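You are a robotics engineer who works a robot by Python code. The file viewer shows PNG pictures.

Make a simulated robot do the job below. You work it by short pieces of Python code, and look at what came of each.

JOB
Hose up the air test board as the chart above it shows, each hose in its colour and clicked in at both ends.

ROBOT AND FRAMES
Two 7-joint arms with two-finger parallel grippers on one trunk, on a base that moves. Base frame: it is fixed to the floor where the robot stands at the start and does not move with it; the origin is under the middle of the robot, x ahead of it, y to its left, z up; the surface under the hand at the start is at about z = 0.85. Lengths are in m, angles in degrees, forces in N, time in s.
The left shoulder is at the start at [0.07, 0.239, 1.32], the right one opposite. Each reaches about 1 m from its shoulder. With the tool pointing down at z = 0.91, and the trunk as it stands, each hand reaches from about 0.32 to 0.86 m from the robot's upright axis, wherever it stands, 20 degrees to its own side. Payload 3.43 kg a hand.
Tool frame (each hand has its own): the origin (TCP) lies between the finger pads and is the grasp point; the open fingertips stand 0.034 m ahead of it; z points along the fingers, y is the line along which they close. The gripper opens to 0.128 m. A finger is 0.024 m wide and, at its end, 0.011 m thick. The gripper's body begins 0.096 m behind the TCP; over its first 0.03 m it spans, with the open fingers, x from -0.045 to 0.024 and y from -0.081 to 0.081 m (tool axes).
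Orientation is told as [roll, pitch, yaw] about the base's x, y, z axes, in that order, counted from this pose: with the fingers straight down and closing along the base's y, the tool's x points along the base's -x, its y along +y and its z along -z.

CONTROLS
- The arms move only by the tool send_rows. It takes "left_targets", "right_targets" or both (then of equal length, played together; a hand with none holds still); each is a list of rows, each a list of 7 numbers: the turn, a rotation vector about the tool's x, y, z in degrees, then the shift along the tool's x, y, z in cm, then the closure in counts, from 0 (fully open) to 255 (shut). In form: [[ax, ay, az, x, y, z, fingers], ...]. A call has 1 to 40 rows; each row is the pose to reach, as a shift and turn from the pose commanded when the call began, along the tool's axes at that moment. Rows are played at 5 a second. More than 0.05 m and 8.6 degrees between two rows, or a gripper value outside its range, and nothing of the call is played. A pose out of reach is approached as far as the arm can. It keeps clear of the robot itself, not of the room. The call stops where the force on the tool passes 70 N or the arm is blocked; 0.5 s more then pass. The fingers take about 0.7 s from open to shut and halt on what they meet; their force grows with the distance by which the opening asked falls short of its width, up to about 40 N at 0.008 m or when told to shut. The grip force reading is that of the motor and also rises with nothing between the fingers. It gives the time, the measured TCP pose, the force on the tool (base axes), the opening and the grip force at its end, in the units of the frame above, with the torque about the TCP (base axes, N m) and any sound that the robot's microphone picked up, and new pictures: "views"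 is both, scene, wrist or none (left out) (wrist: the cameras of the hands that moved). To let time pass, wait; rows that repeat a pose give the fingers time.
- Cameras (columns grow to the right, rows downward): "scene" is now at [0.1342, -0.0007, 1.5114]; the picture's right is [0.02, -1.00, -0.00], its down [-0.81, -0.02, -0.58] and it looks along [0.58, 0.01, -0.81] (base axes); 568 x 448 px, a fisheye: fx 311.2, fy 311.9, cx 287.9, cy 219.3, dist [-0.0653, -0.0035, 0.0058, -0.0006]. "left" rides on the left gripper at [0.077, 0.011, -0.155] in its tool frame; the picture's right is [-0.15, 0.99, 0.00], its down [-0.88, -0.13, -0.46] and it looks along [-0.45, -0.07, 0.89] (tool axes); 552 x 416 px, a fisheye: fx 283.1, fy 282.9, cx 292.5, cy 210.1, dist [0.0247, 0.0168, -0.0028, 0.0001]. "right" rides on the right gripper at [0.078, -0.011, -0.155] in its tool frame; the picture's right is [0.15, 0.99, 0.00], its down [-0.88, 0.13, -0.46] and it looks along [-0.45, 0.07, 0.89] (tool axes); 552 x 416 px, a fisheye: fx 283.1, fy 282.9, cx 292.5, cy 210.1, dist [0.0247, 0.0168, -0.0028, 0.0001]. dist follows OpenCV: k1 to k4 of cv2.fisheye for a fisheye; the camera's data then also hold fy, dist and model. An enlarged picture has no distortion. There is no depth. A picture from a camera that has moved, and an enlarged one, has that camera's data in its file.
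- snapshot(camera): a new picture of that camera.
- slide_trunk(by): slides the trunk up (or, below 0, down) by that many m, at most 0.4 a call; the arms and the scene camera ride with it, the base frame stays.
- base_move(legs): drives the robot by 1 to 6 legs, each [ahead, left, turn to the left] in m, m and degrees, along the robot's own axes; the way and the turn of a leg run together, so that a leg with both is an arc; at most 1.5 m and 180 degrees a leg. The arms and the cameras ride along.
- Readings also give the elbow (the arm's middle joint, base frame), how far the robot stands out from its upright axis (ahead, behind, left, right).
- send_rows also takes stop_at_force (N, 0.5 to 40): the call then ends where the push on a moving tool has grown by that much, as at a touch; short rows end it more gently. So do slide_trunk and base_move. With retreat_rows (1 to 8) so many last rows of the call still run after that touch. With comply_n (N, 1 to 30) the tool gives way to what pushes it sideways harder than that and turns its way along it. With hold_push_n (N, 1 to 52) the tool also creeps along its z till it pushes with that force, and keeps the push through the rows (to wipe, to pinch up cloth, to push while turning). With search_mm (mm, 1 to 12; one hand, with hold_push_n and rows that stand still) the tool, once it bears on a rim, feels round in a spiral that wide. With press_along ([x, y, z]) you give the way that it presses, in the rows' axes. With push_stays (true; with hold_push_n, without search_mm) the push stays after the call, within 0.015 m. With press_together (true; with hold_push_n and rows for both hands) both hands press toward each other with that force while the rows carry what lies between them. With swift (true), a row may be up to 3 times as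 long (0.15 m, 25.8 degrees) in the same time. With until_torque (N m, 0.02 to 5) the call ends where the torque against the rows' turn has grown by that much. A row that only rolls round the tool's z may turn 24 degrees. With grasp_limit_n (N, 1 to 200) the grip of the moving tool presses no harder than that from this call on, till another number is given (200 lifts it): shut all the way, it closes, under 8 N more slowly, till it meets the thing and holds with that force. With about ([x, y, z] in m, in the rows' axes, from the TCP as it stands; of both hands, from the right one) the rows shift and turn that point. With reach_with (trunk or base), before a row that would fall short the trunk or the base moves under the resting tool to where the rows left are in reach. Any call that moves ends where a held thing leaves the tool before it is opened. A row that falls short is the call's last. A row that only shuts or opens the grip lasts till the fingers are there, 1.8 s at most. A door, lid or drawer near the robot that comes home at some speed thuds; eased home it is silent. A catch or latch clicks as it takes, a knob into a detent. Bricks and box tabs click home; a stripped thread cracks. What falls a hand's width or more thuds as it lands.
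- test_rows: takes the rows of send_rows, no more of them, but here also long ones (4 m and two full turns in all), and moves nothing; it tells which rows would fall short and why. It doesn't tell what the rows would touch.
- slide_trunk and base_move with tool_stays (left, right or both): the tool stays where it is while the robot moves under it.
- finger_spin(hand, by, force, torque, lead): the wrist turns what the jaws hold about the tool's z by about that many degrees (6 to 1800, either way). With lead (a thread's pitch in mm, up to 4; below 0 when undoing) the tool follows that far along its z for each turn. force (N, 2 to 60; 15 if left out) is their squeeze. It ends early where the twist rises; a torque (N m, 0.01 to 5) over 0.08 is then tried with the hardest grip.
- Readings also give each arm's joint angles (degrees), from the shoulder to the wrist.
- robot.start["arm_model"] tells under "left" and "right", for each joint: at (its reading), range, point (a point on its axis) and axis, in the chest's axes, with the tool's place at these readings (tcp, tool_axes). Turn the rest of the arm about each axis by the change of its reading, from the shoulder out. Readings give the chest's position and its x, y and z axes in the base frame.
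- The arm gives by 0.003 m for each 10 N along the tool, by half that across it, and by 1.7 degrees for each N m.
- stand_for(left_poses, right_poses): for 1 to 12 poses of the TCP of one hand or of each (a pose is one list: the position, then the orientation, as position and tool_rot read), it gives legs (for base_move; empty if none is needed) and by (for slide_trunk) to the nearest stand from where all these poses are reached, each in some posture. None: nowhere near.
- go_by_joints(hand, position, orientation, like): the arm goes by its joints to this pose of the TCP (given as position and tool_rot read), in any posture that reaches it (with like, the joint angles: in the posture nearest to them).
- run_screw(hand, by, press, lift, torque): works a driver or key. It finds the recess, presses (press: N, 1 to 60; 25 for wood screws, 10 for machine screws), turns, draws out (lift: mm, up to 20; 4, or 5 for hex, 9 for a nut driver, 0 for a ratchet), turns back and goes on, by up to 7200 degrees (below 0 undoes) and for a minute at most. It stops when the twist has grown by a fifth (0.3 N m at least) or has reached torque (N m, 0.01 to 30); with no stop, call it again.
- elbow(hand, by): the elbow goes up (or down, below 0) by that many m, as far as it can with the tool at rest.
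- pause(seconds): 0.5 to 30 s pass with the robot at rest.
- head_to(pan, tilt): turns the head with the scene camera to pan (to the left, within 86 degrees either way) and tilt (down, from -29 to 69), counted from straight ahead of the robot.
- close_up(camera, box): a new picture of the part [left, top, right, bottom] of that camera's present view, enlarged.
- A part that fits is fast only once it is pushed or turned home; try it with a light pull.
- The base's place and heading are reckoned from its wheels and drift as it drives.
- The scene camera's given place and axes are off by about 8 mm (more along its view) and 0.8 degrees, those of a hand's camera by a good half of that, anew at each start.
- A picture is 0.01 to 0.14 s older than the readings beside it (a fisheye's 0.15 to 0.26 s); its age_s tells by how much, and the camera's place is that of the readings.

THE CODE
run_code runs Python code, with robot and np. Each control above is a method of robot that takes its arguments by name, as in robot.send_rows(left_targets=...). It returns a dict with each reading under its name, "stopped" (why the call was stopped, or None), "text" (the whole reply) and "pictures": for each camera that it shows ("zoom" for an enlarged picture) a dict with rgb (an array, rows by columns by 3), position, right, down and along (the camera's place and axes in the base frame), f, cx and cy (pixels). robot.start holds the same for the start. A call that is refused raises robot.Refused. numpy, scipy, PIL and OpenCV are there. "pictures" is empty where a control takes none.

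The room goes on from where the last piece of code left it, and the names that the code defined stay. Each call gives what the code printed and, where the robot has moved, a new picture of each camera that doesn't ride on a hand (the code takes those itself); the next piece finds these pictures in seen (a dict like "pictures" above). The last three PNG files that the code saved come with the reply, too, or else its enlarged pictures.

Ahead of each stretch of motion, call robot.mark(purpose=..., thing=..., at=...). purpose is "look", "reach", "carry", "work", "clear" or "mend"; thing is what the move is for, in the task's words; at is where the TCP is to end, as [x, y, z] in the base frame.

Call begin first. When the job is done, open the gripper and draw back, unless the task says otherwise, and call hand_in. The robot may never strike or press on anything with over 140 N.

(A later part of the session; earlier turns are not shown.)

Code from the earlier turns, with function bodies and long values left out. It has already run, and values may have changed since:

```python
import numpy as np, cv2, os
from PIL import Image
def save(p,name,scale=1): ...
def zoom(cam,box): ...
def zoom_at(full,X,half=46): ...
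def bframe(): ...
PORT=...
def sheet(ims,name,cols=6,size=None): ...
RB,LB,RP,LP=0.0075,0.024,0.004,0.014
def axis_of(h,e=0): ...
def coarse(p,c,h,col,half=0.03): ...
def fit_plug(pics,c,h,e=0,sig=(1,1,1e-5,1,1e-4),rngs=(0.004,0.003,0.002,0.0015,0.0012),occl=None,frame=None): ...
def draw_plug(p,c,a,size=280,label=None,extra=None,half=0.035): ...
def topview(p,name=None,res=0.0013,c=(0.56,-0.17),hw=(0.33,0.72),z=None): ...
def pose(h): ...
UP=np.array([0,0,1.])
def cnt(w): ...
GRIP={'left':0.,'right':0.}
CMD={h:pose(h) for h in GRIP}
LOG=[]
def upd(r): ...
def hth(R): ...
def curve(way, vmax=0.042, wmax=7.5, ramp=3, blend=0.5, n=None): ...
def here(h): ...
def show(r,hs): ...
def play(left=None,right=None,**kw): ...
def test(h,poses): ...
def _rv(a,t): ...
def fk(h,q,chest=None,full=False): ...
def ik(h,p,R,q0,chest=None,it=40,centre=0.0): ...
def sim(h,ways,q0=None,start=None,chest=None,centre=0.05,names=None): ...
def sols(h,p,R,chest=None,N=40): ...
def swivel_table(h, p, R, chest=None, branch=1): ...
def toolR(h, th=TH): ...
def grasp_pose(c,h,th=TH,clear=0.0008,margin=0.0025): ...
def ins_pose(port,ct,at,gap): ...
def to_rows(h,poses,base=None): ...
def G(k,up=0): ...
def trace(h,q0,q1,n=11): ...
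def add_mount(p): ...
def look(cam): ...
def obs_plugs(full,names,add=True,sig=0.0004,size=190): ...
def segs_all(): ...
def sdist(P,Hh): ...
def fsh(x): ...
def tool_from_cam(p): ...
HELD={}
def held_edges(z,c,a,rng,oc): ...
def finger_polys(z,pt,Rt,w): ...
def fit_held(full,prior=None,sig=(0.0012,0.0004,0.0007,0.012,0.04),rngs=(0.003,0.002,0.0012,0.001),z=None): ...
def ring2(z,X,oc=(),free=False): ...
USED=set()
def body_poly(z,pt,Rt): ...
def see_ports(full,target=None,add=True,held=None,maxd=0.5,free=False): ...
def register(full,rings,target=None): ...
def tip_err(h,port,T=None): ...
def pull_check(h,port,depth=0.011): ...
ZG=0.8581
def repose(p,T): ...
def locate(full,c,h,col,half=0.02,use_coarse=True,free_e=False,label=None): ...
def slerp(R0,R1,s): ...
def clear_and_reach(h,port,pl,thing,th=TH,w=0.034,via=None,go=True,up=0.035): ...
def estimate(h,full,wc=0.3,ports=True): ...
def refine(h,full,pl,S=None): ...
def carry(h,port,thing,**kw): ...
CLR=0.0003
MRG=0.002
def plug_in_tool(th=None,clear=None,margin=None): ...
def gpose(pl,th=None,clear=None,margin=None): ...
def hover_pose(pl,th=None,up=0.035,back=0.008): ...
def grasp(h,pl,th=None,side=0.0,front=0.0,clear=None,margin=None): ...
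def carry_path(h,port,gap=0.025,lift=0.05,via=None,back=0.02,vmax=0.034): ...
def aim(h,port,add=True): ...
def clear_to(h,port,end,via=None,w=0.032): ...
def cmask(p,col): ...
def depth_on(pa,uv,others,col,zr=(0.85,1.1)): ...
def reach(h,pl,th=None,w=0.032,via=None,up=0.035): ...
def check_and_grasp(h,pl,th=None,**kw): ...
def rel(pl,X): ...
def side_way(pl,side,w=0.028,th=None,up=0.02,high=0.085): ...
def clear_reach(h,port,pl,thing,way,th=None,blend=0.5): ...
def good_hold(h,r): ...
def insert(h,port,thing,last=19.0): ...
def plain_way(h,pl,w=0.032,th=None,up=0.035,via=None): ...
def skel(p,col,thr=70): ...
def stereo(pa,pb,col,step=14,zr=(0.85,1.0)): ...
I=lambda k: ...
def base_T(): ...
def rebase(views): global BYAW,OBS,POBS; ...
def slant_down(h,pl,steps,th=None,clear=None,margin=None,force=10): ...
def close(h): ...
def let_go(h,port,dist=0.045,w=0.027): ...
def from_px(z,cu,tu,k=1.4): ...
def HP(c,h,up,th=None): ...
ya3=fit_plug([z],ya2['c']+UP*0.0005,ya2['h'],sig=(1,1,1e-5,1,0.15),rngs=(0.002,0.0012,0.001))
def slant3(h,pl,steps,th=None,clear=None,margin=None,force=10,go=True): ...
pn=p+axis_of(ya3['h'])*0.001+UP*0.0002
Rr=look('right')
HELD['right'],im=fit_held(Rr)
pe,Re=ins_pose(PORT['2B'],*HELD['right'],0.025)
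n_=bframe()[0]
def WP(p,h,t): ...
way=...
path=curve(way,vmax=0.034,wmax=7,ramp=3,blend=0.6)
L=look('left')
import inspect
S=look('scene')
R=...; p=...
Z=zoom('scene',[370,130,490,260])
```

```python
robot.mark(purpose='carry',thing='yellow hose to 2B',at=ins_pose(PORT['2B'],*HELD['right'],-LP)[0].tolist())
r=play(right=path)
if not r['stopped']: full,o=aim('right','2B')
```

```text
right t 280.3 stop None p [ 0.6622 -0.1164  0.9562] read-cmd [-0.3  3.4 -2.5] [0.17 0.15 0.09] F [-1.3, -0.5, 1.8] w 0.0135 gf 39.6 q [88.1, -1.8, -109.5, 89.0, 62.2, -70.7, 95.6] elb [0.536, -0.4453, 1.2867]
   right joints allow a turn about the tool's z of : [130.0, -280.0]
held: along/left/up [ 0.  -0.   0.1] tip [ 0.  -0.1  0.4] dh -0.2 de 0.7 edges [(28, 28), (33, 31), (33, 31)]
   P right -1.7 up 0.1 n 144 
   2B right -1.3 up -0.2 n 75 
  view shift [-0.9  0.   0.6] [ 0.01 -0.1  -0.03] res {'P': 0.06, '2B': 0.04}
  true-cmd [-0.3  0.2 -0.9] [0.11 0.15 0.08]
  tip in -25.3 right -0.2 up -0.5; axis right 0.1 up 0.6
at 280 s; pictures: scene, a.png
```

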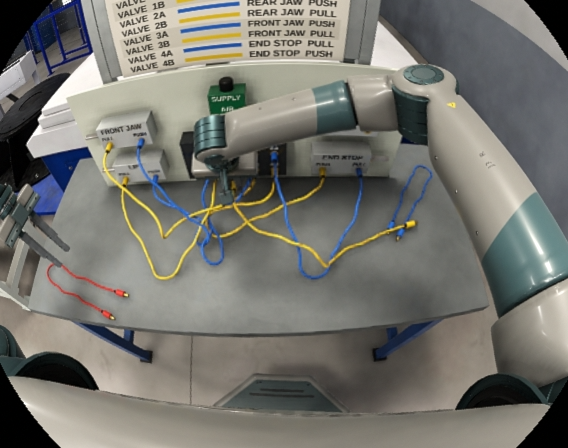

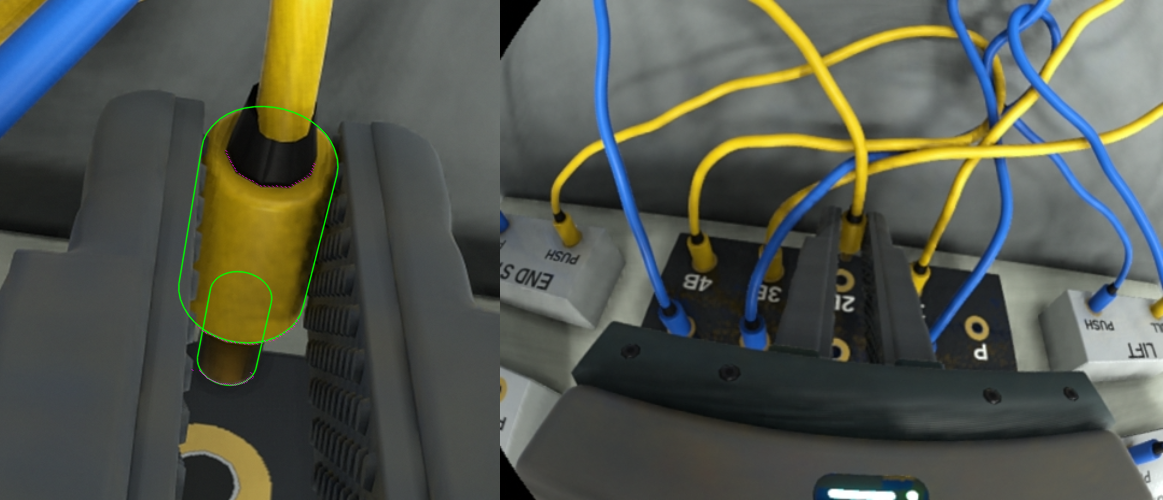

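```python
ok=insert('right','2B','yellow hose'); print(ok)
S=look('scene'); topview(S,'a.png')
Z=zoom('scene',[360,180,450,270]); save(Z,'b.png',1)
```

```text
right t 283.5 stop None p [ 0.7019 -0.1163  0.9581] read-cmd [-4.8 -0.  -0.7] [0.03 0.69 0.13] F [-10.3, -0.7, 0.0] w 0.0135 gf 39.8 q [88.0, -3.0, -108.9, 79.9, 66.8, -67.8, 86.8] elb [0.5396, -0.4387, 1.2836]
   right joints allow a turn about the tool's z of : [130.0, -260.0]
   heard : snap
  tip in 13.9 right -0.5 up -1.2; axis right -0.1 up -0.7
right t 284.4 stop None p [ 0.7014 -0.1164  0.9576] read-cmd [ 3.5  0.6 -1.2] [ 0.28 -0.09  0.11] F [5.2, 2.7, -1.9] w 0.0135 gf 40.1 q [88.1, -2.7, -109.1, 81.4, 65.2, -68.1, 88.6] elb [0.5363, -0.4412, 1.2852]
   left_mean force : [-0.03, 0.19, -0.14]
   right_mean force : [3.11, 2.39, -0.33]
   right joints allow a turn about the tool's z of : [130.0, -260.0]
pull 3.3 N, now 5.4; tip in 13.8 right -0.5 up -1.2; axis right -0.1 up 0.1
True
at 284 s; pictures: scene, a.png, b.png
```

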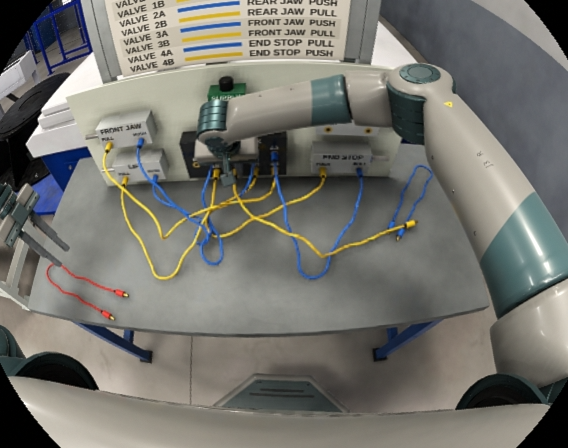

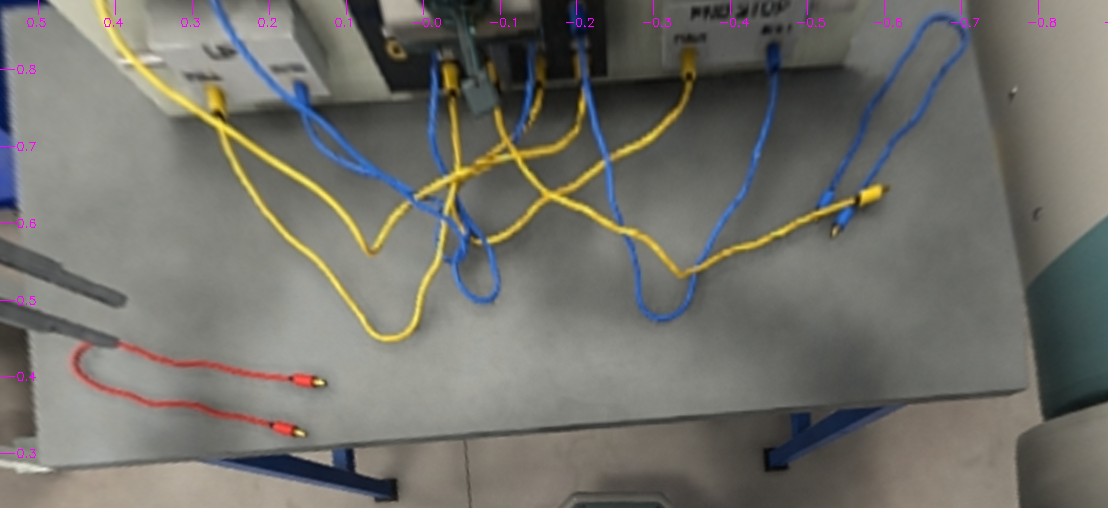

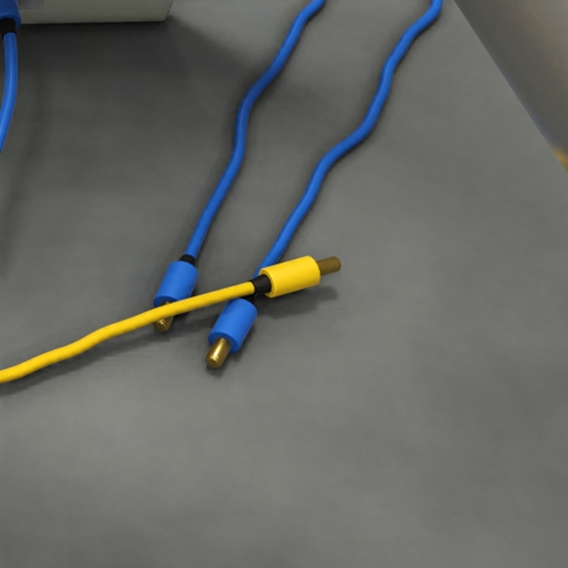

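```python
S=look('scene')
print(LB,LP,RB,CLR,MRG,ZG)
pb1,i1=locate(S,(0.622,-0.523),np.radians(155),'b',label='B4a',half=0.008)
pb2,i2=locate(S,(0.605,-0.545),np.radians(148),'b',label='B4b',half=0.008)
# yellow: along the ray at several heights
uv=np.array([360+292*90/568,180+275*90/568])
z=zoom('scene',[385,200,430,245])
cam=np.array(z['position'])
def ray_at(p,X0,zz):
    d=X0-np.array(p['position']); return np.array(p['position'])+d*(zz-p['position'][2])/d[2]
X0=np.array([0.640,-0.581,ZG])
c2=coarse(z,X0,np.radians(-72),'y',0.02); print(c2)
res=[]
for zz in [ZG,ZG+.005,ZG+.01,ZG+.015,ZG+.02,ZG+.03]:
    r=fit_plug([z],ray_at(z,c2,zz),np.radians(-72),sig=(1,1,1e-5,1,1e-4)); print(np.round(r['c'],4),np.round(np.degrees([r['h'],r['e']]),1),r['n'],r['good']); res.append(r)
r=fit_plug([z],res[2]['c'],res[2]['h'],sig=(1,1,1,1,0.2)); print('free',np.round(r['c'],4),np.round(np.degrees([r['h'],r['e']]),1),r['n'],r['good'])
sheet([i1,i2,draw_plug(z,r['c'],r['a'],380,'y',half=0.045)],'a.png',3,size=(450,450))
```

```text
0.024 0.014 0.0075 0.0003 0.002 0.8581
scene B4a [ 0.6224 -0.5212  0.8581] h 153.3 e -0.0 75 66
scene B4b [ 0.6019 -0.545   0.8581] h 148.1 e 0.0 96 87
[ 0.6334 -0.5814  0.8581]
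[ 0.6325 -0.5797  0.8581] [-70.2   0. ] 104 89
[ 0.6289 -0.5769  0.8631] [-70.3   0. ] 104 89
[ 0.6251 -0.5737  0.8681] [-70.2   0. ] 106 87
[ 0.6216 -0.5714  0.8731] [-70.3   0. ] 105 88
[ 0.618  -0.5688  0.8781] [-70.1   0. ] 105 87
[ 0.6109 -0.5632  0.8881] [-70.7   0. ] 106 62
free [ 0.6313 -0.578   0.8591] [-72.6   5.1] 110 108
at 284 s; pictures: a.png
```

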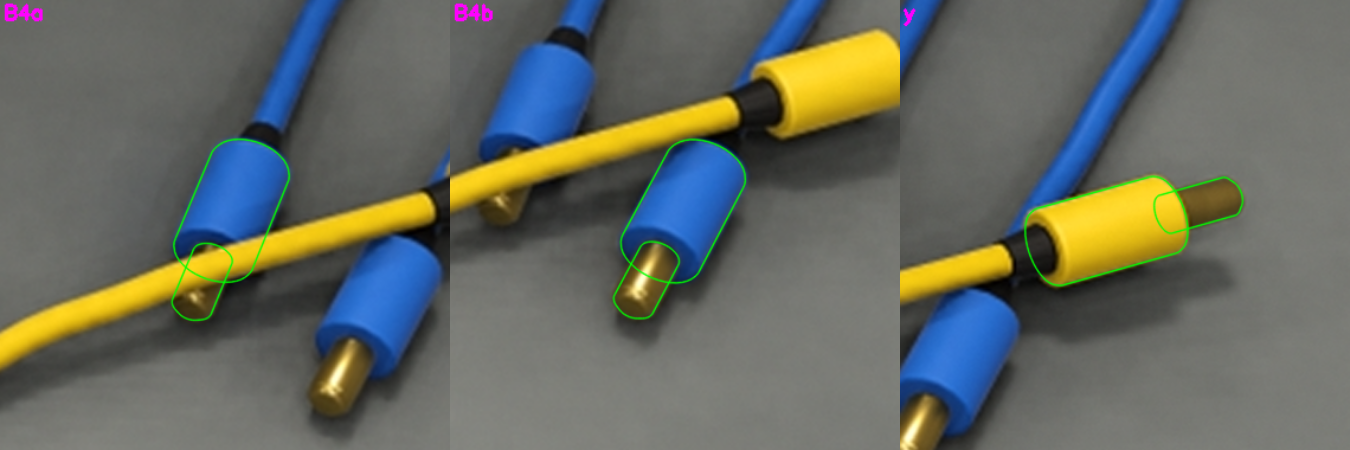

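```python
zY=z
pl=fit_plug([z],ray_at(z,r['c'],0.871),r['h'],r['e'],sig=(1,1,1e-5,1,0.2)); pl['col']='y'; print(pl['c'],np.degrees([pl['h'],pl['e']]))
g=cnt(0.032)
via=[(np.array([0.615,-0.165,1.055]),toolR(np.radians(-8),22),g),(np.array([0.60,-0.42,1.04]),toolR(np.radians(-45),24),g)]
way=plain_way('right',pl,w=0.032,via=via)
first,w1=let_go('right','2B'); print(w1[0])
sim('right',[w1]+way)
r=clear_reach('right','2B',pl,'yellow hose, free plug',way)
full=look('right'); estimate('right',full); z2=zoom_at(full,pl['c'])
p2=fit_plug([zY,z2],pl['c'],pl['h'],pl['e'],sig=(1,1,1,1,0.3),rngs=(0.006,0.004,0.003,0.002,0.0015,0.0012)); print(p2)
sheet([draw_plug(zY,p2['c'],p2['a'],380,'s',half=0.045),draw_plug(z2,p2['c'],p2['a'],380,'h',half=0.045),full['rgb']],'a.png',3,size=(450,450))
```

```text
[ 0.6229 -0.5718  0.871 ] [-72.0916   3.854 ]
[ 0.6749 -0.1189  1.    ]
0 [  89.   -0. -103.   88.   64.  -75.   90.] err 0.000 0.0 elbow [ 0.54 -0.45  1.29]
1 [ 91.   5. -97. 103.  68. -89. 108.] err 0.000 0.0 elbow [ 0.54 -0.49  1.32]
2 [ 90.  32. -99. 120.  68. -98. 134.] err 0.000 0.0 elbow [ 0.49 -0.68  1.31]
3 [  82.   42. -101.  113.   60. -100.  141.] err 0.000 0.0 elbow [ 0.45 -0.75  1.26]
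4 [  77.   40. -100.  110.   58. -100.  145.] err 0.000 0.0 elbow [ 0.45 -0.74  1.23]
18 every row is in reach
right t 285.9 stop None p [ 0.7002 -0.1156  0.9579] read-cmd [ 2.3  1.4 -0.9] [ 0.1  -0.1   0.13] F [-0.3, -0.3, -0.8] w 0.0267 gf 0.2 q [88.1, -2.7, -109.0, 81.2, 65.4, -68.1, 88.3] elb [0.5363, -0.4412, 1.2852]
   left_mean force : [-0.01, 0.0, -0.31]
   right_mean force : [0.78, 0.63, -0.63]
   right joints allow a turn about the tool's z of : [130.0, -260.0]
right t 290.1 stop None p [ 0.6138 -0.5475  0.9337] read-cmd [-1.3  0.4  0.1] [-0.3  -0.19  0.04] F [-0.5, 0.1, 0.6] w 0.0316 gf 0.1 q [87.5, 37.2, -115.0, 110.0, 63.1, -91.1, 151.0] elb [0.4722, -0.7253, 1.2827]
   right joints allow a turn about the tool's z of : [40.0, -330.0]
  cam-cmd [-2.3  0.3  2.2] read-cmd [-1.3  0.4  0.1]
{'c': array([ 0.6237, -0.5724,  0.8696]), 'h': np.float64(-1.2563354176430657), 'e': np.float64(0.06557520318915602), 'a': array([ 0.3086, -0.9489,  0.0655]), 'n': 190, 'good': 155}
at 290 s; pictures: scene, a.png
```

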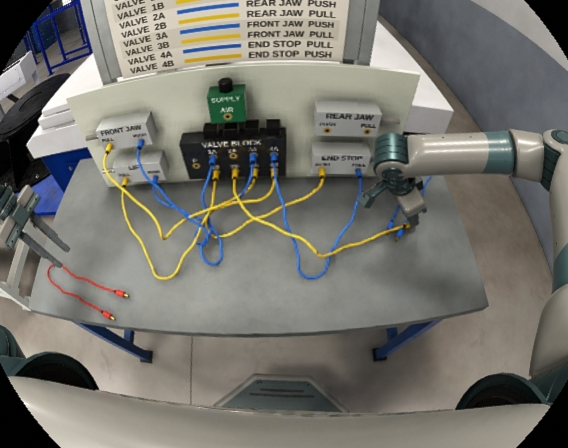

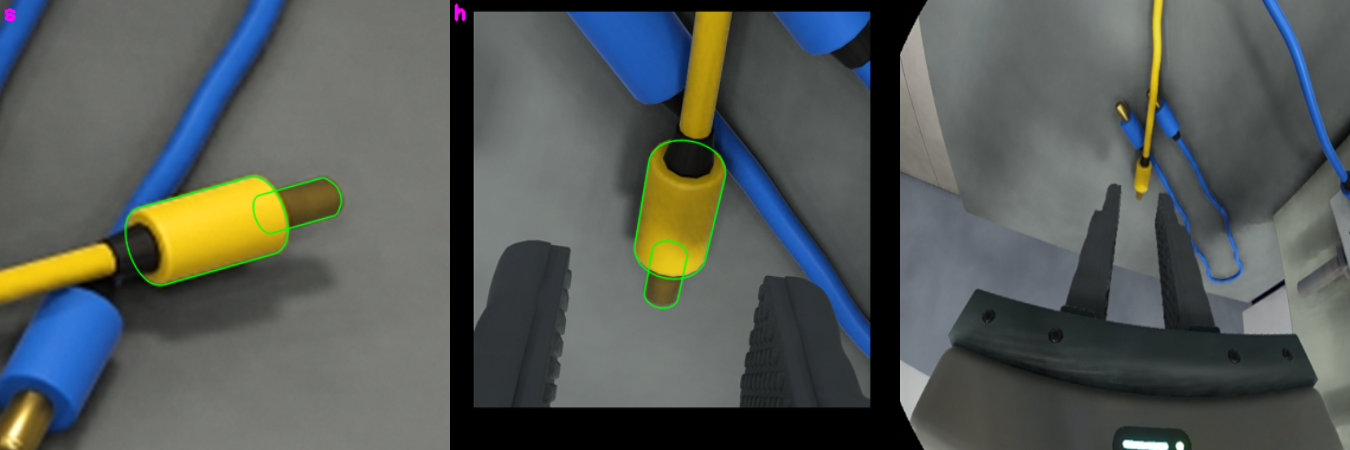

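```python
for X in (pb2['c']-pb2['a']*0.012,pb2['c'],pb1['c']): print(rel(p2,X))
p2['col']='y'
r,hf,im=grasp('right',p2); HELD['right']=hf; print(good_hold('right',r),hf); Image.fromarray(im).save('a.png')
```

```text
[-24.  -4. -12.]
[-33. -12. -12.]
[-49.  15. -12.]
right t 291.9 stop None p [ 0.6189 -0.5556  0.8966] read-cmd [ 0.5  0.5 -0.7] [-0.14 -0.04  0.08] F [-0.3, 1.3, 0.3] w 0.0136 gf 39.9 q [84.9, 36.8, -116.6, 106.7, 60.7, -87.6, 150.3] elb [0.47, -0.7257, 1.2648]
   left_mean force : [0.19, -0.08, -0.2]
   right_mean force : [0.05, -0.08, 0.14]
   right joints allow a turn about the tool's z of : [40.0, -330.0]
held: along/left/up [-0.9 -0.4 -0.4] tip [-0.9 -0.4 -0.2] dh -0.1 de 0.6 edges [(27, 27), (32, 32), (33, 29)]
True (array([-0.0007, -0.0004,  0.0325]), array([-0.911 , -0.0024,  0.4124]))
at 292 s; pictures: scene, a.png
```

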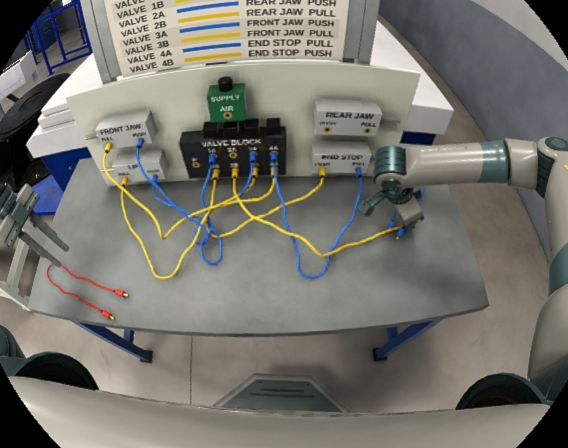

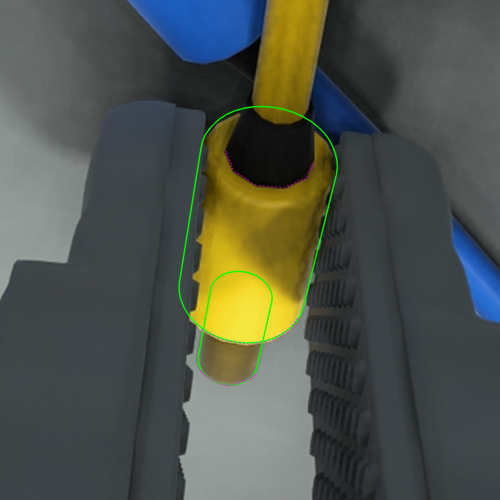

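```python
r=carry('right','REAR JAW PULL','yellow hose',lift=0.07,via=[(np.array([0.62,-0.48,1.06]),toolR(np.radians(-25),25),255)])
if r and not r['stopped']: full,o=aim('right','REAR JAW PULL')
```

```text
16 every row is in reach
right t 295.7 stop None p [ 0.6846 -0.4364  1.093 ] read-cmd [1.5 0.7 0.9] [-0.1   0.15 -0.11] F [0.5, 0.3, 0.2] w 0.0136 gf 39.6 q [104.7, 40.3, -110.3, 114.4, 71.7, -67.7, 74.8] elb [0.4498, -0.744, 1.3873]
   right joints allow a turn about the tool's z of : [100.0, -250.0]
held: along/left/up [-0.  -0.1 -0. ] tip [-0.  -0.3 -0.1] dh -0.3 de -0.1 edges [(27, 27), (34, 30), (33, 25)]
   REAR JAW PUSH right -1.6 up 0.4 n 130 
   REAR JAW PULL right -1.8 up 0.4 n 82 
  view shift [-1.3 -0.4 -0.4] [ 0.03 -0.1   0.01] res {'REAR JAW PUSH': 0.03, 'REAR JAW PULL': 0.07}
  true-cmd [ 0.2 -2.3  2.2] [-0.17  0.09 -0.33]
  tip in -25.0 right 2.9 up 2.0; axis right 0.6 up -0.2
at 296 s; pictures: scene, a.png
```

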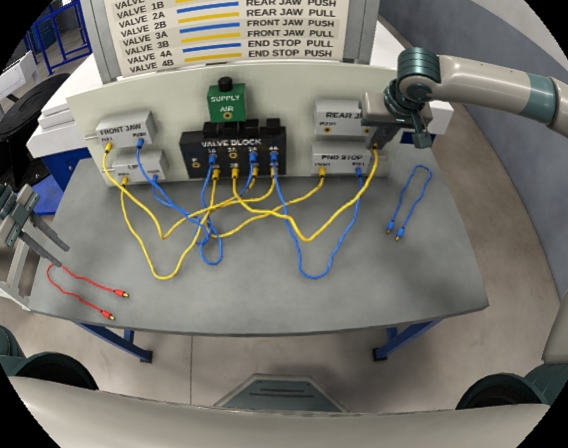

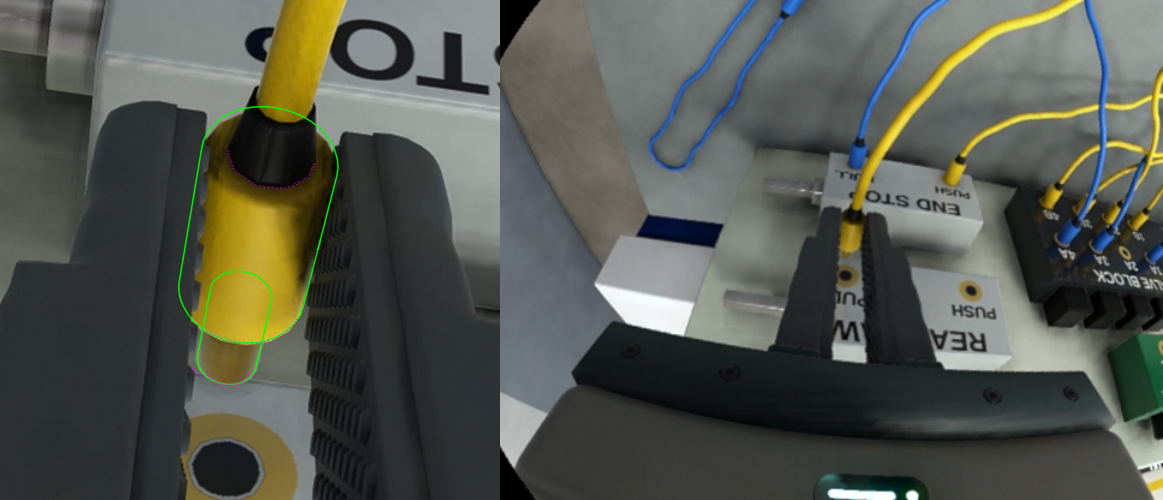

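```python
ok=insert('right','REAR JAW PULL','yellow hose'); print(ok)
S=look('scene'); topview(S,'a.png')
pb1,i1=locate(S,(0.622,-0.521),np.radians(153),'b',label='B4a',half=0.01)
pb2,i2=locate(S,(0.602,-0.545),np.radians(148),'b',label='B4b',half=0.01)
sheet([i1,i2],'b.png',2,size=(450,450))
```

```text
right t 298.3 stop stopped in row 10 (right hand): the force on the tool changed by as much as was asked; the commanded pose now lies on the row's line, as far along as the tool got p [ 0.7073 -0.432   1.0893] read-cmd [0. 0. 0.] [0. 0. 0.] F [-7.7, -2.3, 0.4] w 0.0136 gf 39.6 q [104.2, 38.2, -110.4, 109.2, 74.2, -66.2, 70.8] elb [0.4599, -0.7339, 1.386]
   right joints allow a turn about the tool's z of : [110.0, -250.0]
   stopped in row 10 (right hand) : the force on the tool changed by as much as was asked; the commanded pose now lies on the row's line, as far along as the tool got
  tip in -1.1 right -3.2 up -3.6; axis right 0.1 up -1.2
NO CLEAN SNAP
False
scene B4a [ 0.6223 -0.5215  0.8581] h 153.2 e -0.0 95 93
scene B4b [ 0.6016 -0.5454  0.8581] h 147.6 e 0.0 96 95
at 298 s; pictures: scene, a.png, b.png
```

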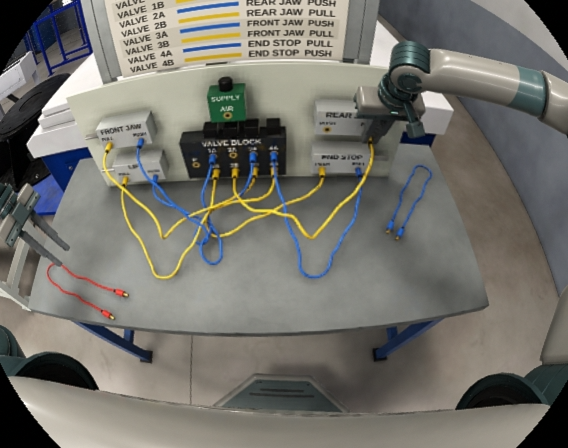

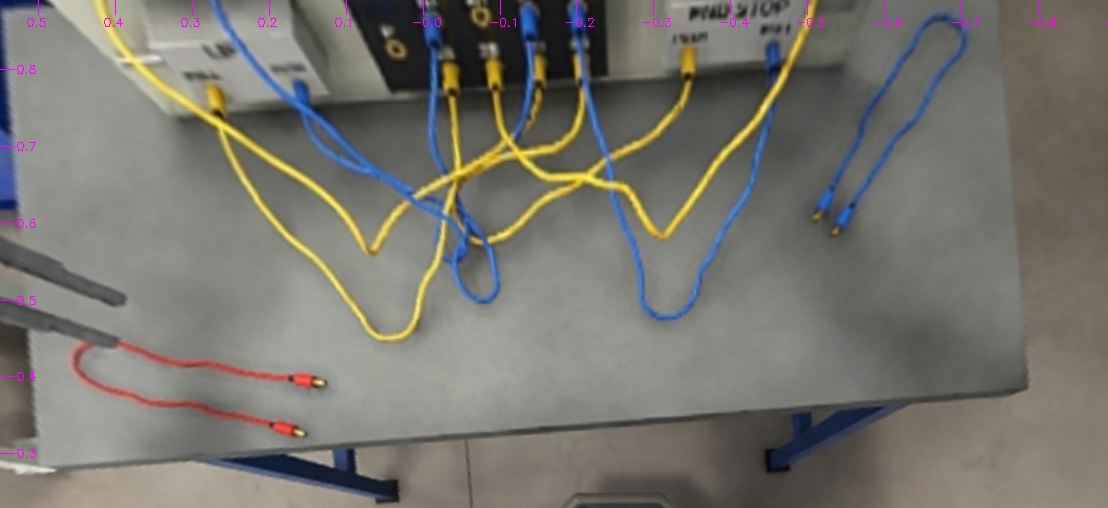

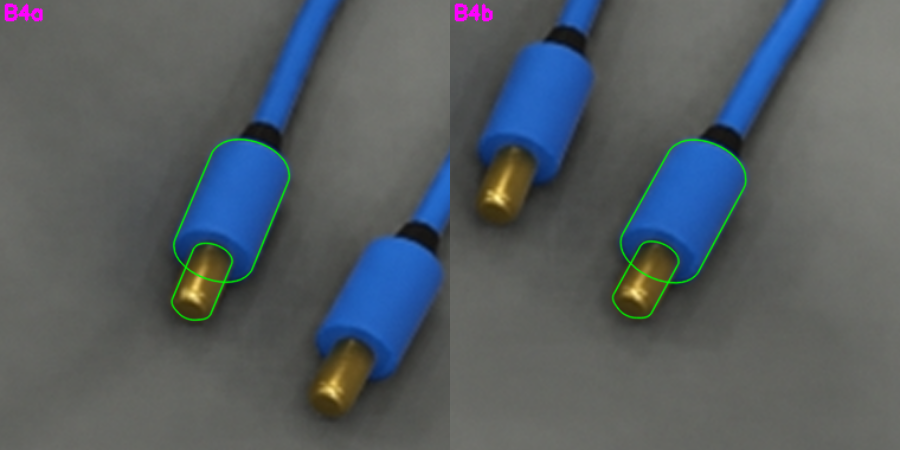

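```python
print(LOG[-1])
full=look('right'); hf,im=fit_held(full); print(hf,HELD['right'])
z=zoom_at(full,PORT['REAR JAW PULL'],40)
sheet([im,z['rgb']],'a.png',2,size=(600,600))
```

```text
time_s: 298.3
left_position: [0.4021, 0.2537, 1.0402]
left_tool_rot: [0.1, -24.9, -100.0]
left_contact_force: [0.3, -1.1, -0.2]
left_moment: [-0.01, -0.03, 0.01]
left_width: 0.0301
left_grip_force: 0.1
left_joint angles: [55.5, 97.7, -68.9, 113.9, 114.2, -74.4, -89.5]
left_elbow: [0.0937, 0.4106, 1.3375]
right_position: [0.7073, -0.432, 1.0893]
right_tool_rot: [0.1, -23.3, 4.9]
right_contact_force: [-7.7, -2.3, 0.4]
right_moment: [-0.04, 0.18, -0.08]
right_width: 0.0136
right_grip_force: 39.6
right_joint angles: [104.2, 38.2, -110.4, 109.2, 74.2, -66.2, 70.8]
right_elbow: [0.4599, -0.7339, 1.386]
right joints allow a turn about the tool's z of: [110.0, -250.0]
trunk travel left (down, up): [-0.791, 0.149]
robot x, y, heading: [0.0412, -0.2575, 0.2]
stands out: [0.691, 0.299, 0.737, 0.558]
chest position: [0.0443, -0.2526, 1.3107]
chest axes: [[1.0, 0.0022, -0.002], [-0.0022, 1.0, -0.0009], [0.002, 0.0009, 1.0]]
head pan, tilt: [1.1, 54.3]
stopped in row 10 (right hand): the force on the tool changed by as much as was asked; the commanded pose now lies on the row's line, as far along as the tool got
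held: along/left/up [-0.6  0.1 -0.2] tip [-0.6  0.   0.9] dh -0.0 de 2.4 edges [(27, 27), (34, 34), (33, 30)]
(array([-0.0001, -0.0004,  0.0324]), array([-0.9267, -0.0082,  0.3757])) (array([-0.0007, -0.0005,  0.0325]), array([-0.91  , -0.008 ,  0.4146]))
at 298 s; pictures: a.png
```

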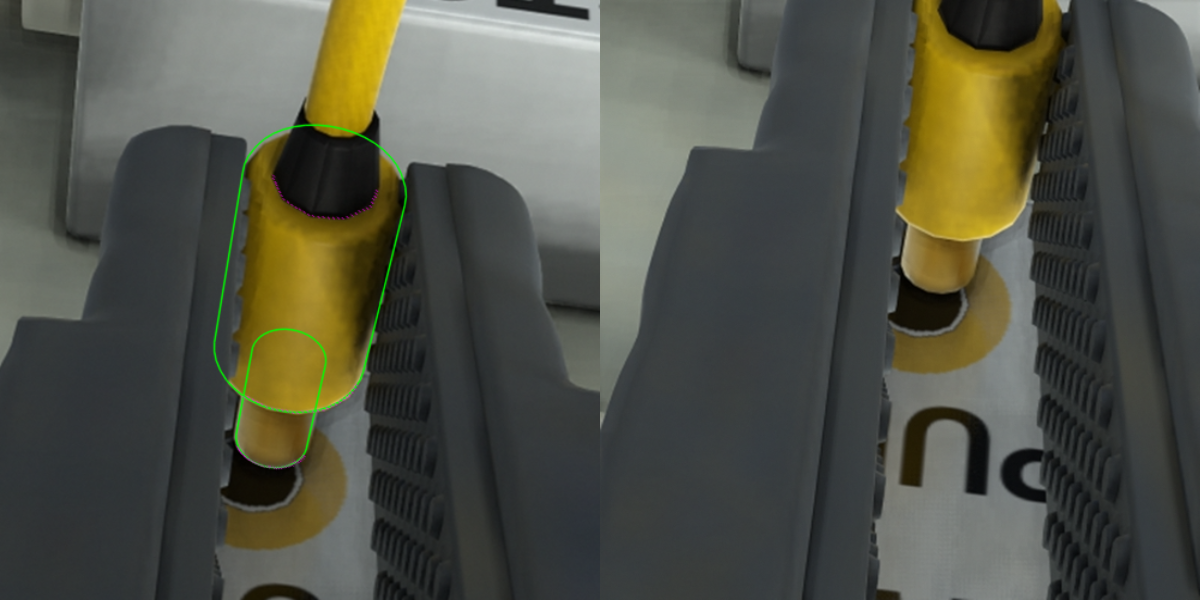

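```python
full,o=aim('right','REAR JAW PULL',add=False)
print({k:(v['n'],np.round((v['X']-PORT[k])*1e3,1)) for k,v in o.items()})
p,R=CMD['right']; print(p, pose('right')[0])
```

```text
held: along/left/up [-0.6  0.1 -0.2] tip [-0.6  0.1  0.9] dh -0.0 de 2.4 edges [(27, 27), (34, 34), (33, 30)]
   REAR JAW PUSH right -2.3 up -0.4 n 122 
   REAR JAW PULL right -2.1 up -0.2 n 51 
  view shift [-1.6 -0.1 -0. ] [ 0.   -0.12  0.06] res {'REAR JAW PUSH': 0.05, 'REAR JAW PULL': 0.06}
  true-cmd [-1.3 -1.9  1.6] [-0.12  0.03 -0.13]
  tip in -3.1 right -1.3 up -1.2; axis right 0.2 up 1.2
{'REAR JAW PUSH': (122, array([-0.2,  2.3, -0.4])), 'REAR JAW PULL': (51, array([-0.2,  2.1, -0.2]))}
[ 0.706  -0.4339  1.0909] [ 0.7073 -0.432   1.0893]
at 298 s; pictures: a.png
```

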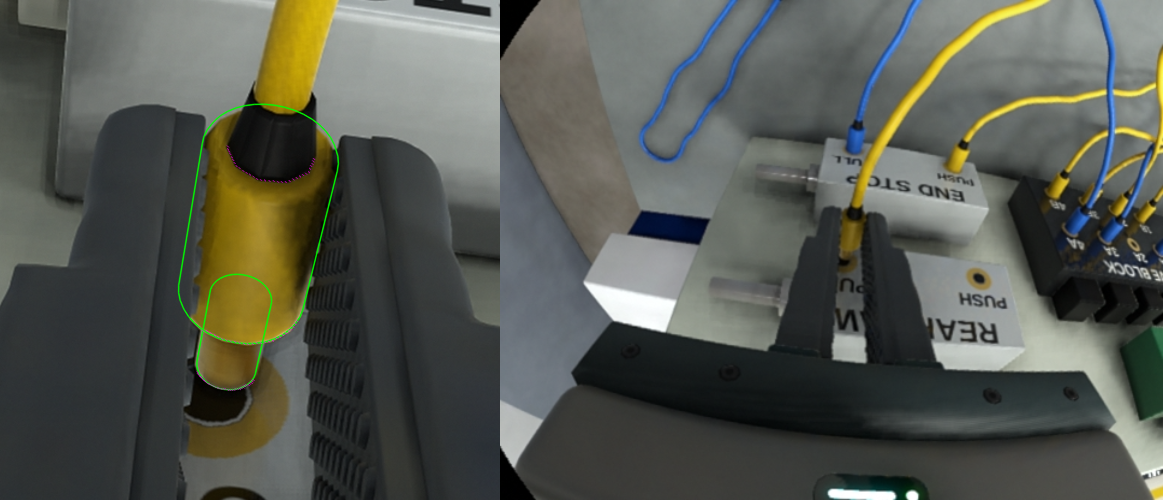

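```python
h='right'; pt,Rt=tool_from_cam(full); ct,at=HELD[h]
camT=Rt.T@(np.array(full['position'])-pt); d=(ct-camT)/np.linalg.norm(ct-camT); print(camT,d)
z=zoom_at(full,pt+Rt@ct); H0=HELD[h]
for s in(-.002,0,.002,.004,.006):
    hf,im=fit_held(full,prior=(ct+d*s,at),sig=(0.01,0.01,0.01,0.05,0.1),z=z); HELD[h]=hf
    print(s,np.round(hf[0]*1e3,1),'depth %.1f'%((hf[0]-ct)@d*1e3),tip_err(h,'REAR JAW PULL'))
HELD[h]=H0
for s in(0,.002,.003,.004,.005):
    HELD[h]=(ct+d*s,at); print(s,tip_err(h,'REAR JAW PULL'))
HELD[h]=H0
S=look('scene'); Z=zoom('scene',[345,105,400,160]); save(Z,'a.png',1)
```

```text
[ 0.0786 -0.0118 -0.1514] [-0.3929  0.0569  0.9178]
held: along/left/up [ 3.   0.3 -2.9] tip [ 3.   0.3 -2.6] dh -0.0 de 0.5 edges [(27, 27), (34, 34), (33, 30)]
-0.002 [-1.  -0.3 34.4] depth 2.2 tip in -1.5 right -1.4 up -2.4; axis right 0.2 up 1.7
held: along/left/up [ 1.7  0.2 -1.6] tip [ 1.7  0.1 -1.4] dh -0.1 de 0.6 edges [(27, 27), (34, 34), (33, 30)]
0 [-1.1 -0.3 34.6] depth 2.4 tip in -1.3 right -1.4 up -2.5; axis right 0.3 up 1.8
held: along/left/up [ 0.7  0.1 -0.5] tip [ 0.7  0.  -0.2] dh -0.1 de 0.7 edges [(27, 27), (34, 34), (33, 30)]
0.002 [-1.3 -0.3 35. ] depth 2.8 tip in -1.0 right -1.4 up -2.7; axis right 0.3 up 1.9
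held: along/left/up [-0.4 -0.   0.5] tip [-0.4 -0.   0.9] dh -0.1 de 0.8 edges [(27, 27), (34, 34), (33, 30)]
0.004 [-1.5 -0.2 35.5] depth 3.4 tip in -0.6 right -1.4 up -3.0; axis right 0.3 up 2.0
held: along/left/up [-1.6 -0.1  1.7] tip [-1.6 -0.2  2.1] dh -0.1 de 0.9 edges [(27, 27), (34, 34), (33, 30)]
0.006 [-1.6 -0.2 35.8] depth 3.7 tip in -0.4 right -1.5 up -3.2; axis right 0.3 up 2.1
0 tip in -3.1 right -1.3 up -1.2; axis right 0.2 up 1.2
0.002 tip in -1.7 right -1.4 up -2.5; axis right 0.2 up 1.2
0.003 tip in -0.9 right -1.4 up -3.2; axis right 0.2 up 1.2
0.004 tip in -0.2 right -1.5 up -3.9; axis right 0.2 up 1.2
0.005 tip in 0.5 right -1.6 up -4.6; axis right 0.2 up 1.2
at 298 s; pictures: a.png
```

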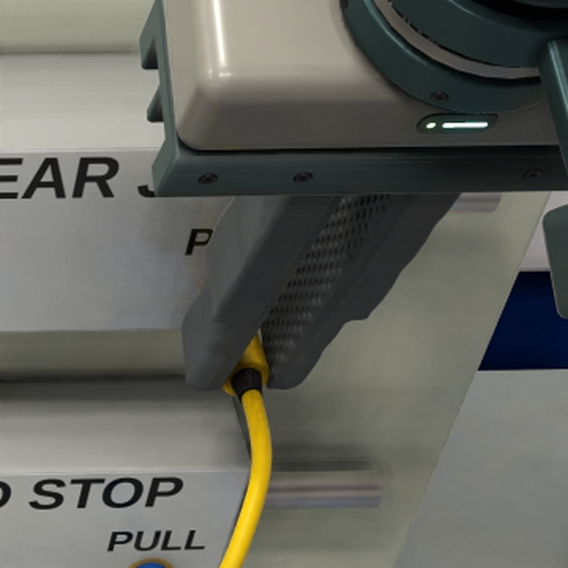

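```python
h='right'; port='REAR JAW PULL'
HELD[h]=(ct+d*0.0034,at); HK=HELD[h]; print(tip_err(h,port))
n=bframe()[0]; p0,R0=CMD[h]; pe,Re=ins_pose(PORT[port],*HELD[h],0.005)
robot.mark(purpose='mend',thing='yellow hose plug, lined up anew at REAR JAW PULL',at=pe.tolist())
r=play(right=[(p0-n*0.003,R0,255),((p0-n*0.005+pe)/2,slerp(R0,Re,.5),255),(pe,Re,255)])
full,o=aim(h,port,add=False)
```

```text
tip in -0.6 right -1.5 up -3.5; axis right 0.2 up 1.2
right t 300.1 stop None p [ 0.7044 -0.4337  1.0938] read-cmd [ 1.9  2.1 -1.4] [ 0.47 -1.11  0.25] F [-0.2, -1.4, 0.2] w 0.0136 gf 39.4 q [104.6, 39.1, -110.0, 109.9, 74.7, -66.4, 70.2] elb [0.4579, -0.7394, 1.3894]
   right joints allow a turn about the tool's z of : [110.0, -240.0]
held: along/left/up [0.1 0.  0. ] tip [0.1 0.  0.4] dh -0.0 de 0.9 edges [(28, 28), (34, 34), (33, 32)]
   REAR JAW PUSH right -2.1 up -0.6 n 122 
   REAR JAW PULL right -1.9 up -0.5 n 46 
  view shift [-1.4  0.1 -0.1] [-0.01 -0.11  0.04] res {'REAR JAW PUSH': 0.03, 'REAR JAW PULL': 0.05}
  true-cmd [ 0.9 -1.1  0.5] [ 0.46 -1.15  0.25]
  tip in -3.5 right 0.8 up 1.8; axis right -0.2 up 2.1
at 300 s; pictures: scene, a.png
```

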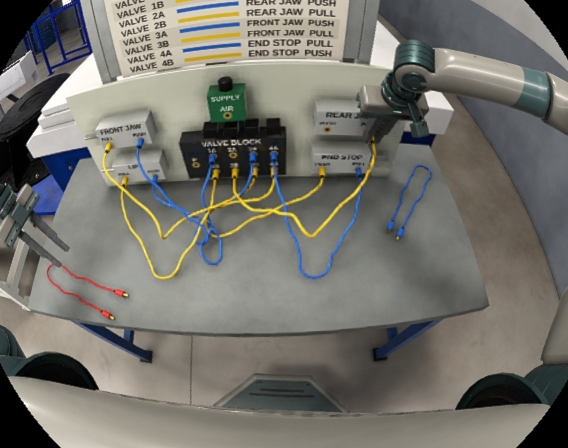

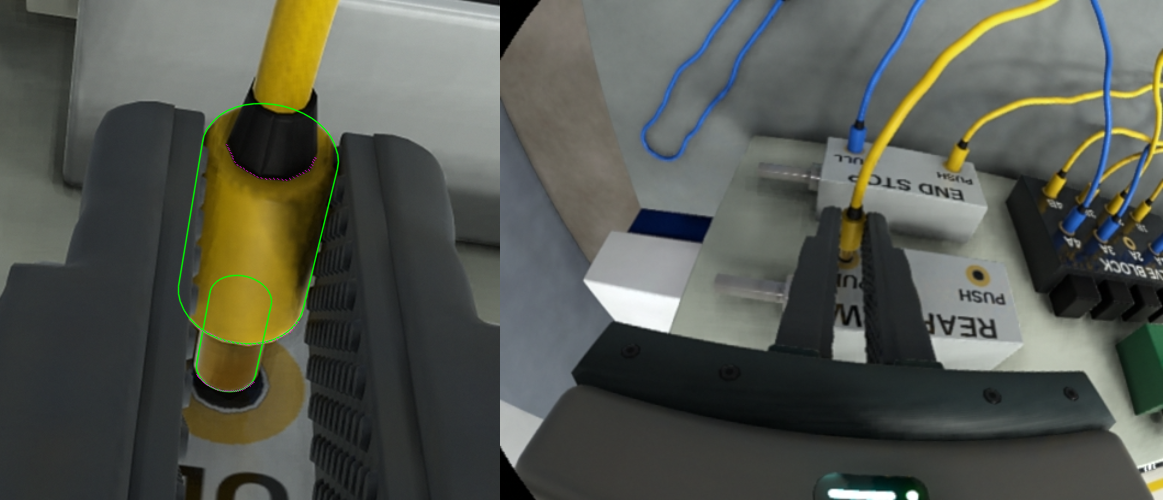

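```python
def insert_near(h,port,thing,last=19.0,gaps=(3,2,0.5,-2,-5,-8,-11,-13.5,-15.5,-17.5),f=22):
    robot.mark(purpose='work',thing=thing+' plug into '+port,at=ins_pose(PORT[port],*HELD[h],-LP)[0].tolist())
    r=play(**{h:[(*ins_pose(PORT[port],*HELD[h],g*1e-3),255) for g in list(gaps)+[-last]]},stop_at_force=f)
    print(' ',tip_err(h,port,pose(h)))
    if r['stopped'] or 'snap' not in str(r.get('heard','')): print('NO CLEAN SNAP'); return False
    F=pull_check(h,port,0.0102); return F>2.5
ok=insert_near('right','REAR JAW PULL','yellow hose'); print(ok)
full=look('right'); z=zoom_at(full,PORT['REAR JAW PULL'],46); save(z,'a.png',1)
```

```text
right t 302.9 stop None p [ 0.722  -0.4334  1.0944] read-cmd [-4.8  0.5 -1. ] [-0.25  0.66  0.33] F [-11.9, -1.3, 3.5] w 0.0136 gf 40.5 q [103.8, 36.6, -109.3, 103.4, 79.4, -67.2, 64.8] elb [0.4655, -0.7241, 1.3848]
   right joints allow a turn about the tool's z of : [110.0, -240.0]
   heard : snap
  tip in 13.9 right -1.0 up -1.5; axis right -0.3 up -0.7
right t 303.8 stop None p [ 0.7221 -0.4323  1.0937] read-cmd [ 4.1  2.3 -1.7] [-0.25 -0.34  0.19] F [4.1, -0.1, 1.1] w 0.0136 gf 40.5 q [103.9, 37.1, -109.3, 105.1, 77.7, -67.2, 66.5] elb [0.4649, -0.7256, 1.3867]
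   left_mean force : [0.13, 0.16, 0.1]
   right_mean force : [2.12, -0.88, 2.66]
   right joints allow a turn about the tool's z of : [110.0, -240.0]
pull 2.0 N, now 4.1; tip in 14.6 right -2.0 up -1.5; axis right -0.2 up 0.3
True
at 304 s; pictures: scene, a.png
```

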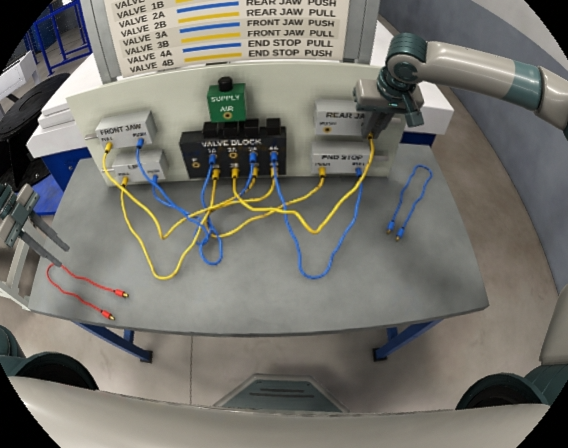

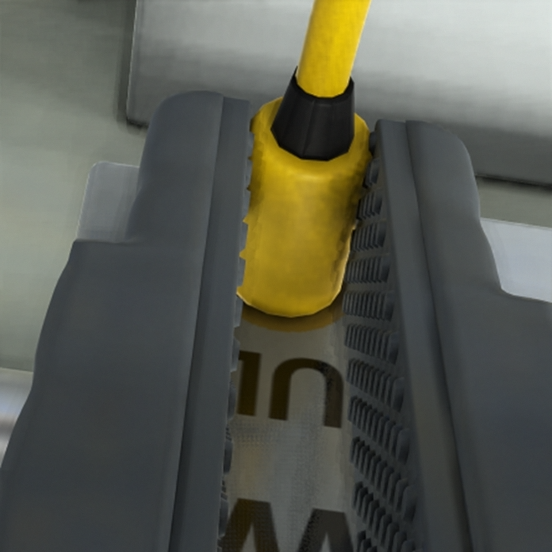

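```python
S=look('scene'); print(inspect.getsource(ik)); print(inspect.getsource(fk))
Z=zoom('scene',[300,40,460,200]); save(Z,'a.png',1)
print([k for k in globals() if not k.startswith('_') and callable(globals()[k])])
```

```text
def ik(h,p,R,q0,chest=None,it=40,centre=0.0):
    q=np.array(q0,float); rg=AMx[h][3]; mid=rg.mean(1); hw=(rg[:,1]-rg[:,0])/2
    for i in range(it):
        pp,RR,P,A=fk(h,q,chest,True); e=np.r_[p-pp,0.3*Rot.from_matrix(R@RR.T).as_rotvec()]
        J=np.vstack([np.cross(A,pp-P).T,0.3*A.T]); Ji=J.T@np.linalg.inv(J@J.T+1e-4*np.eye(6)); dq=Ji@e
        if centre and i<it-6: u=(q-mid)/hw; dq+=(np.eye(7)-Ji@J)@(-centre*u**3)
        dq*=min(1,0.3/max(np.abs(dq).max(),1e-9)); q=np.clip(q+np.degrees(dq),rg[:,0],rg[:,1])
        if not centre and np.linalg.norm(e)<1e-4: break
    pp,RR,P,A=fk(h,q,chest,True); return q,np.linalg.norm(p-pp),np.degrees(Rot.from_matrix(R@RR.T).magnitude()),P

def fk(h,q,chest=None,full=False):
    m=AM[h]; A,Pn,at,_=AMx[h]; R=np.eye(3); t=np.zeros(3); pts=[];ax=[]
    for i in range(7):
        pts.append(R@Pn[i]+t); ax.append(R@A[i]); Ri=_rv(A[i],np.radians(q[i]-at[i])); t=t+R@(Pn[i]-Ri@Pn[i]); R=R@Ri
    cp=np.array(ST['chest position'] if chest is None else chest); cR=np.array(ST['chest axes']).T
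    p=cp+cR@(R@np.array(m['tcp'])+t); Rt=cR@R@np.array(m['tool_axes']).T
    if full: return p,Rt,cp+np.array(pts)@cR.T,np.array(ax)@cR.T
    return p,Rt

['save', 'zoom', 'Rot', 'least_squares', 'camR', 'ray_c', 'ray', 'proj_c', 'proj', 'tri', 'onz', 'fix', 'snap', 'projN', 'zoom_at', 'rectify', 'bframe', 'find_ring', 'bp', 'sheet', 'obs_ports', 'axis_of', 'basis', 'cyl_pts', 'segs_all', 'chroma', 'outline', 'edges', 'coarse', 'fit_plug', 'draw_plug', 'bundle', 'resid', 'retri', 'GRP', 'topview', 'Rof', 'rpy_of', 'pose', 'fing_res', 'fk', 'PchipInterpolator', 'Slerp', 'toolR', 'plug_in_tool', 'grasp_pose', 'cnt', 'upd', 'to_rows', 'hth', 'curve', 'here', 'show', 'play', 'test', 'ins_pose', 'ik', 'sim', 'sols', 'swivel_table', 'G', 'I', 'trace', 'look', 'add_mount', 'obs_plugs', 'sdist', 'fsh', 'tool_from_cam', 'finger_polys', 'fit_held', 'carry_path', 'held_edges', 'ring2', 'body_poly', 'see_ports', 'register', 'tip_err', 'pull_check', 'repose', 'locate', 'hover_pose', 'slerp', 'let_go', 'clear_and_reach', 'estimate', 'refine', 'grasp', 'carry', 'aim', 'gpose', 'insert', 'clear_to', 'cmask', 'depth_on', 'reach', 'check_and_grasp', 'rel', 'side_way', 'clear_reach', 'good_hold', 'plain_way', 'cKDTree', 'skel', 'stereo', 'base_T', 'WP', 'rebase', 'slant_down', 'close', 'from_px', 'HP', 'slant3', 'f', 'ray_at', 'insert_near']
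at 304 s; pictures: a.png
```

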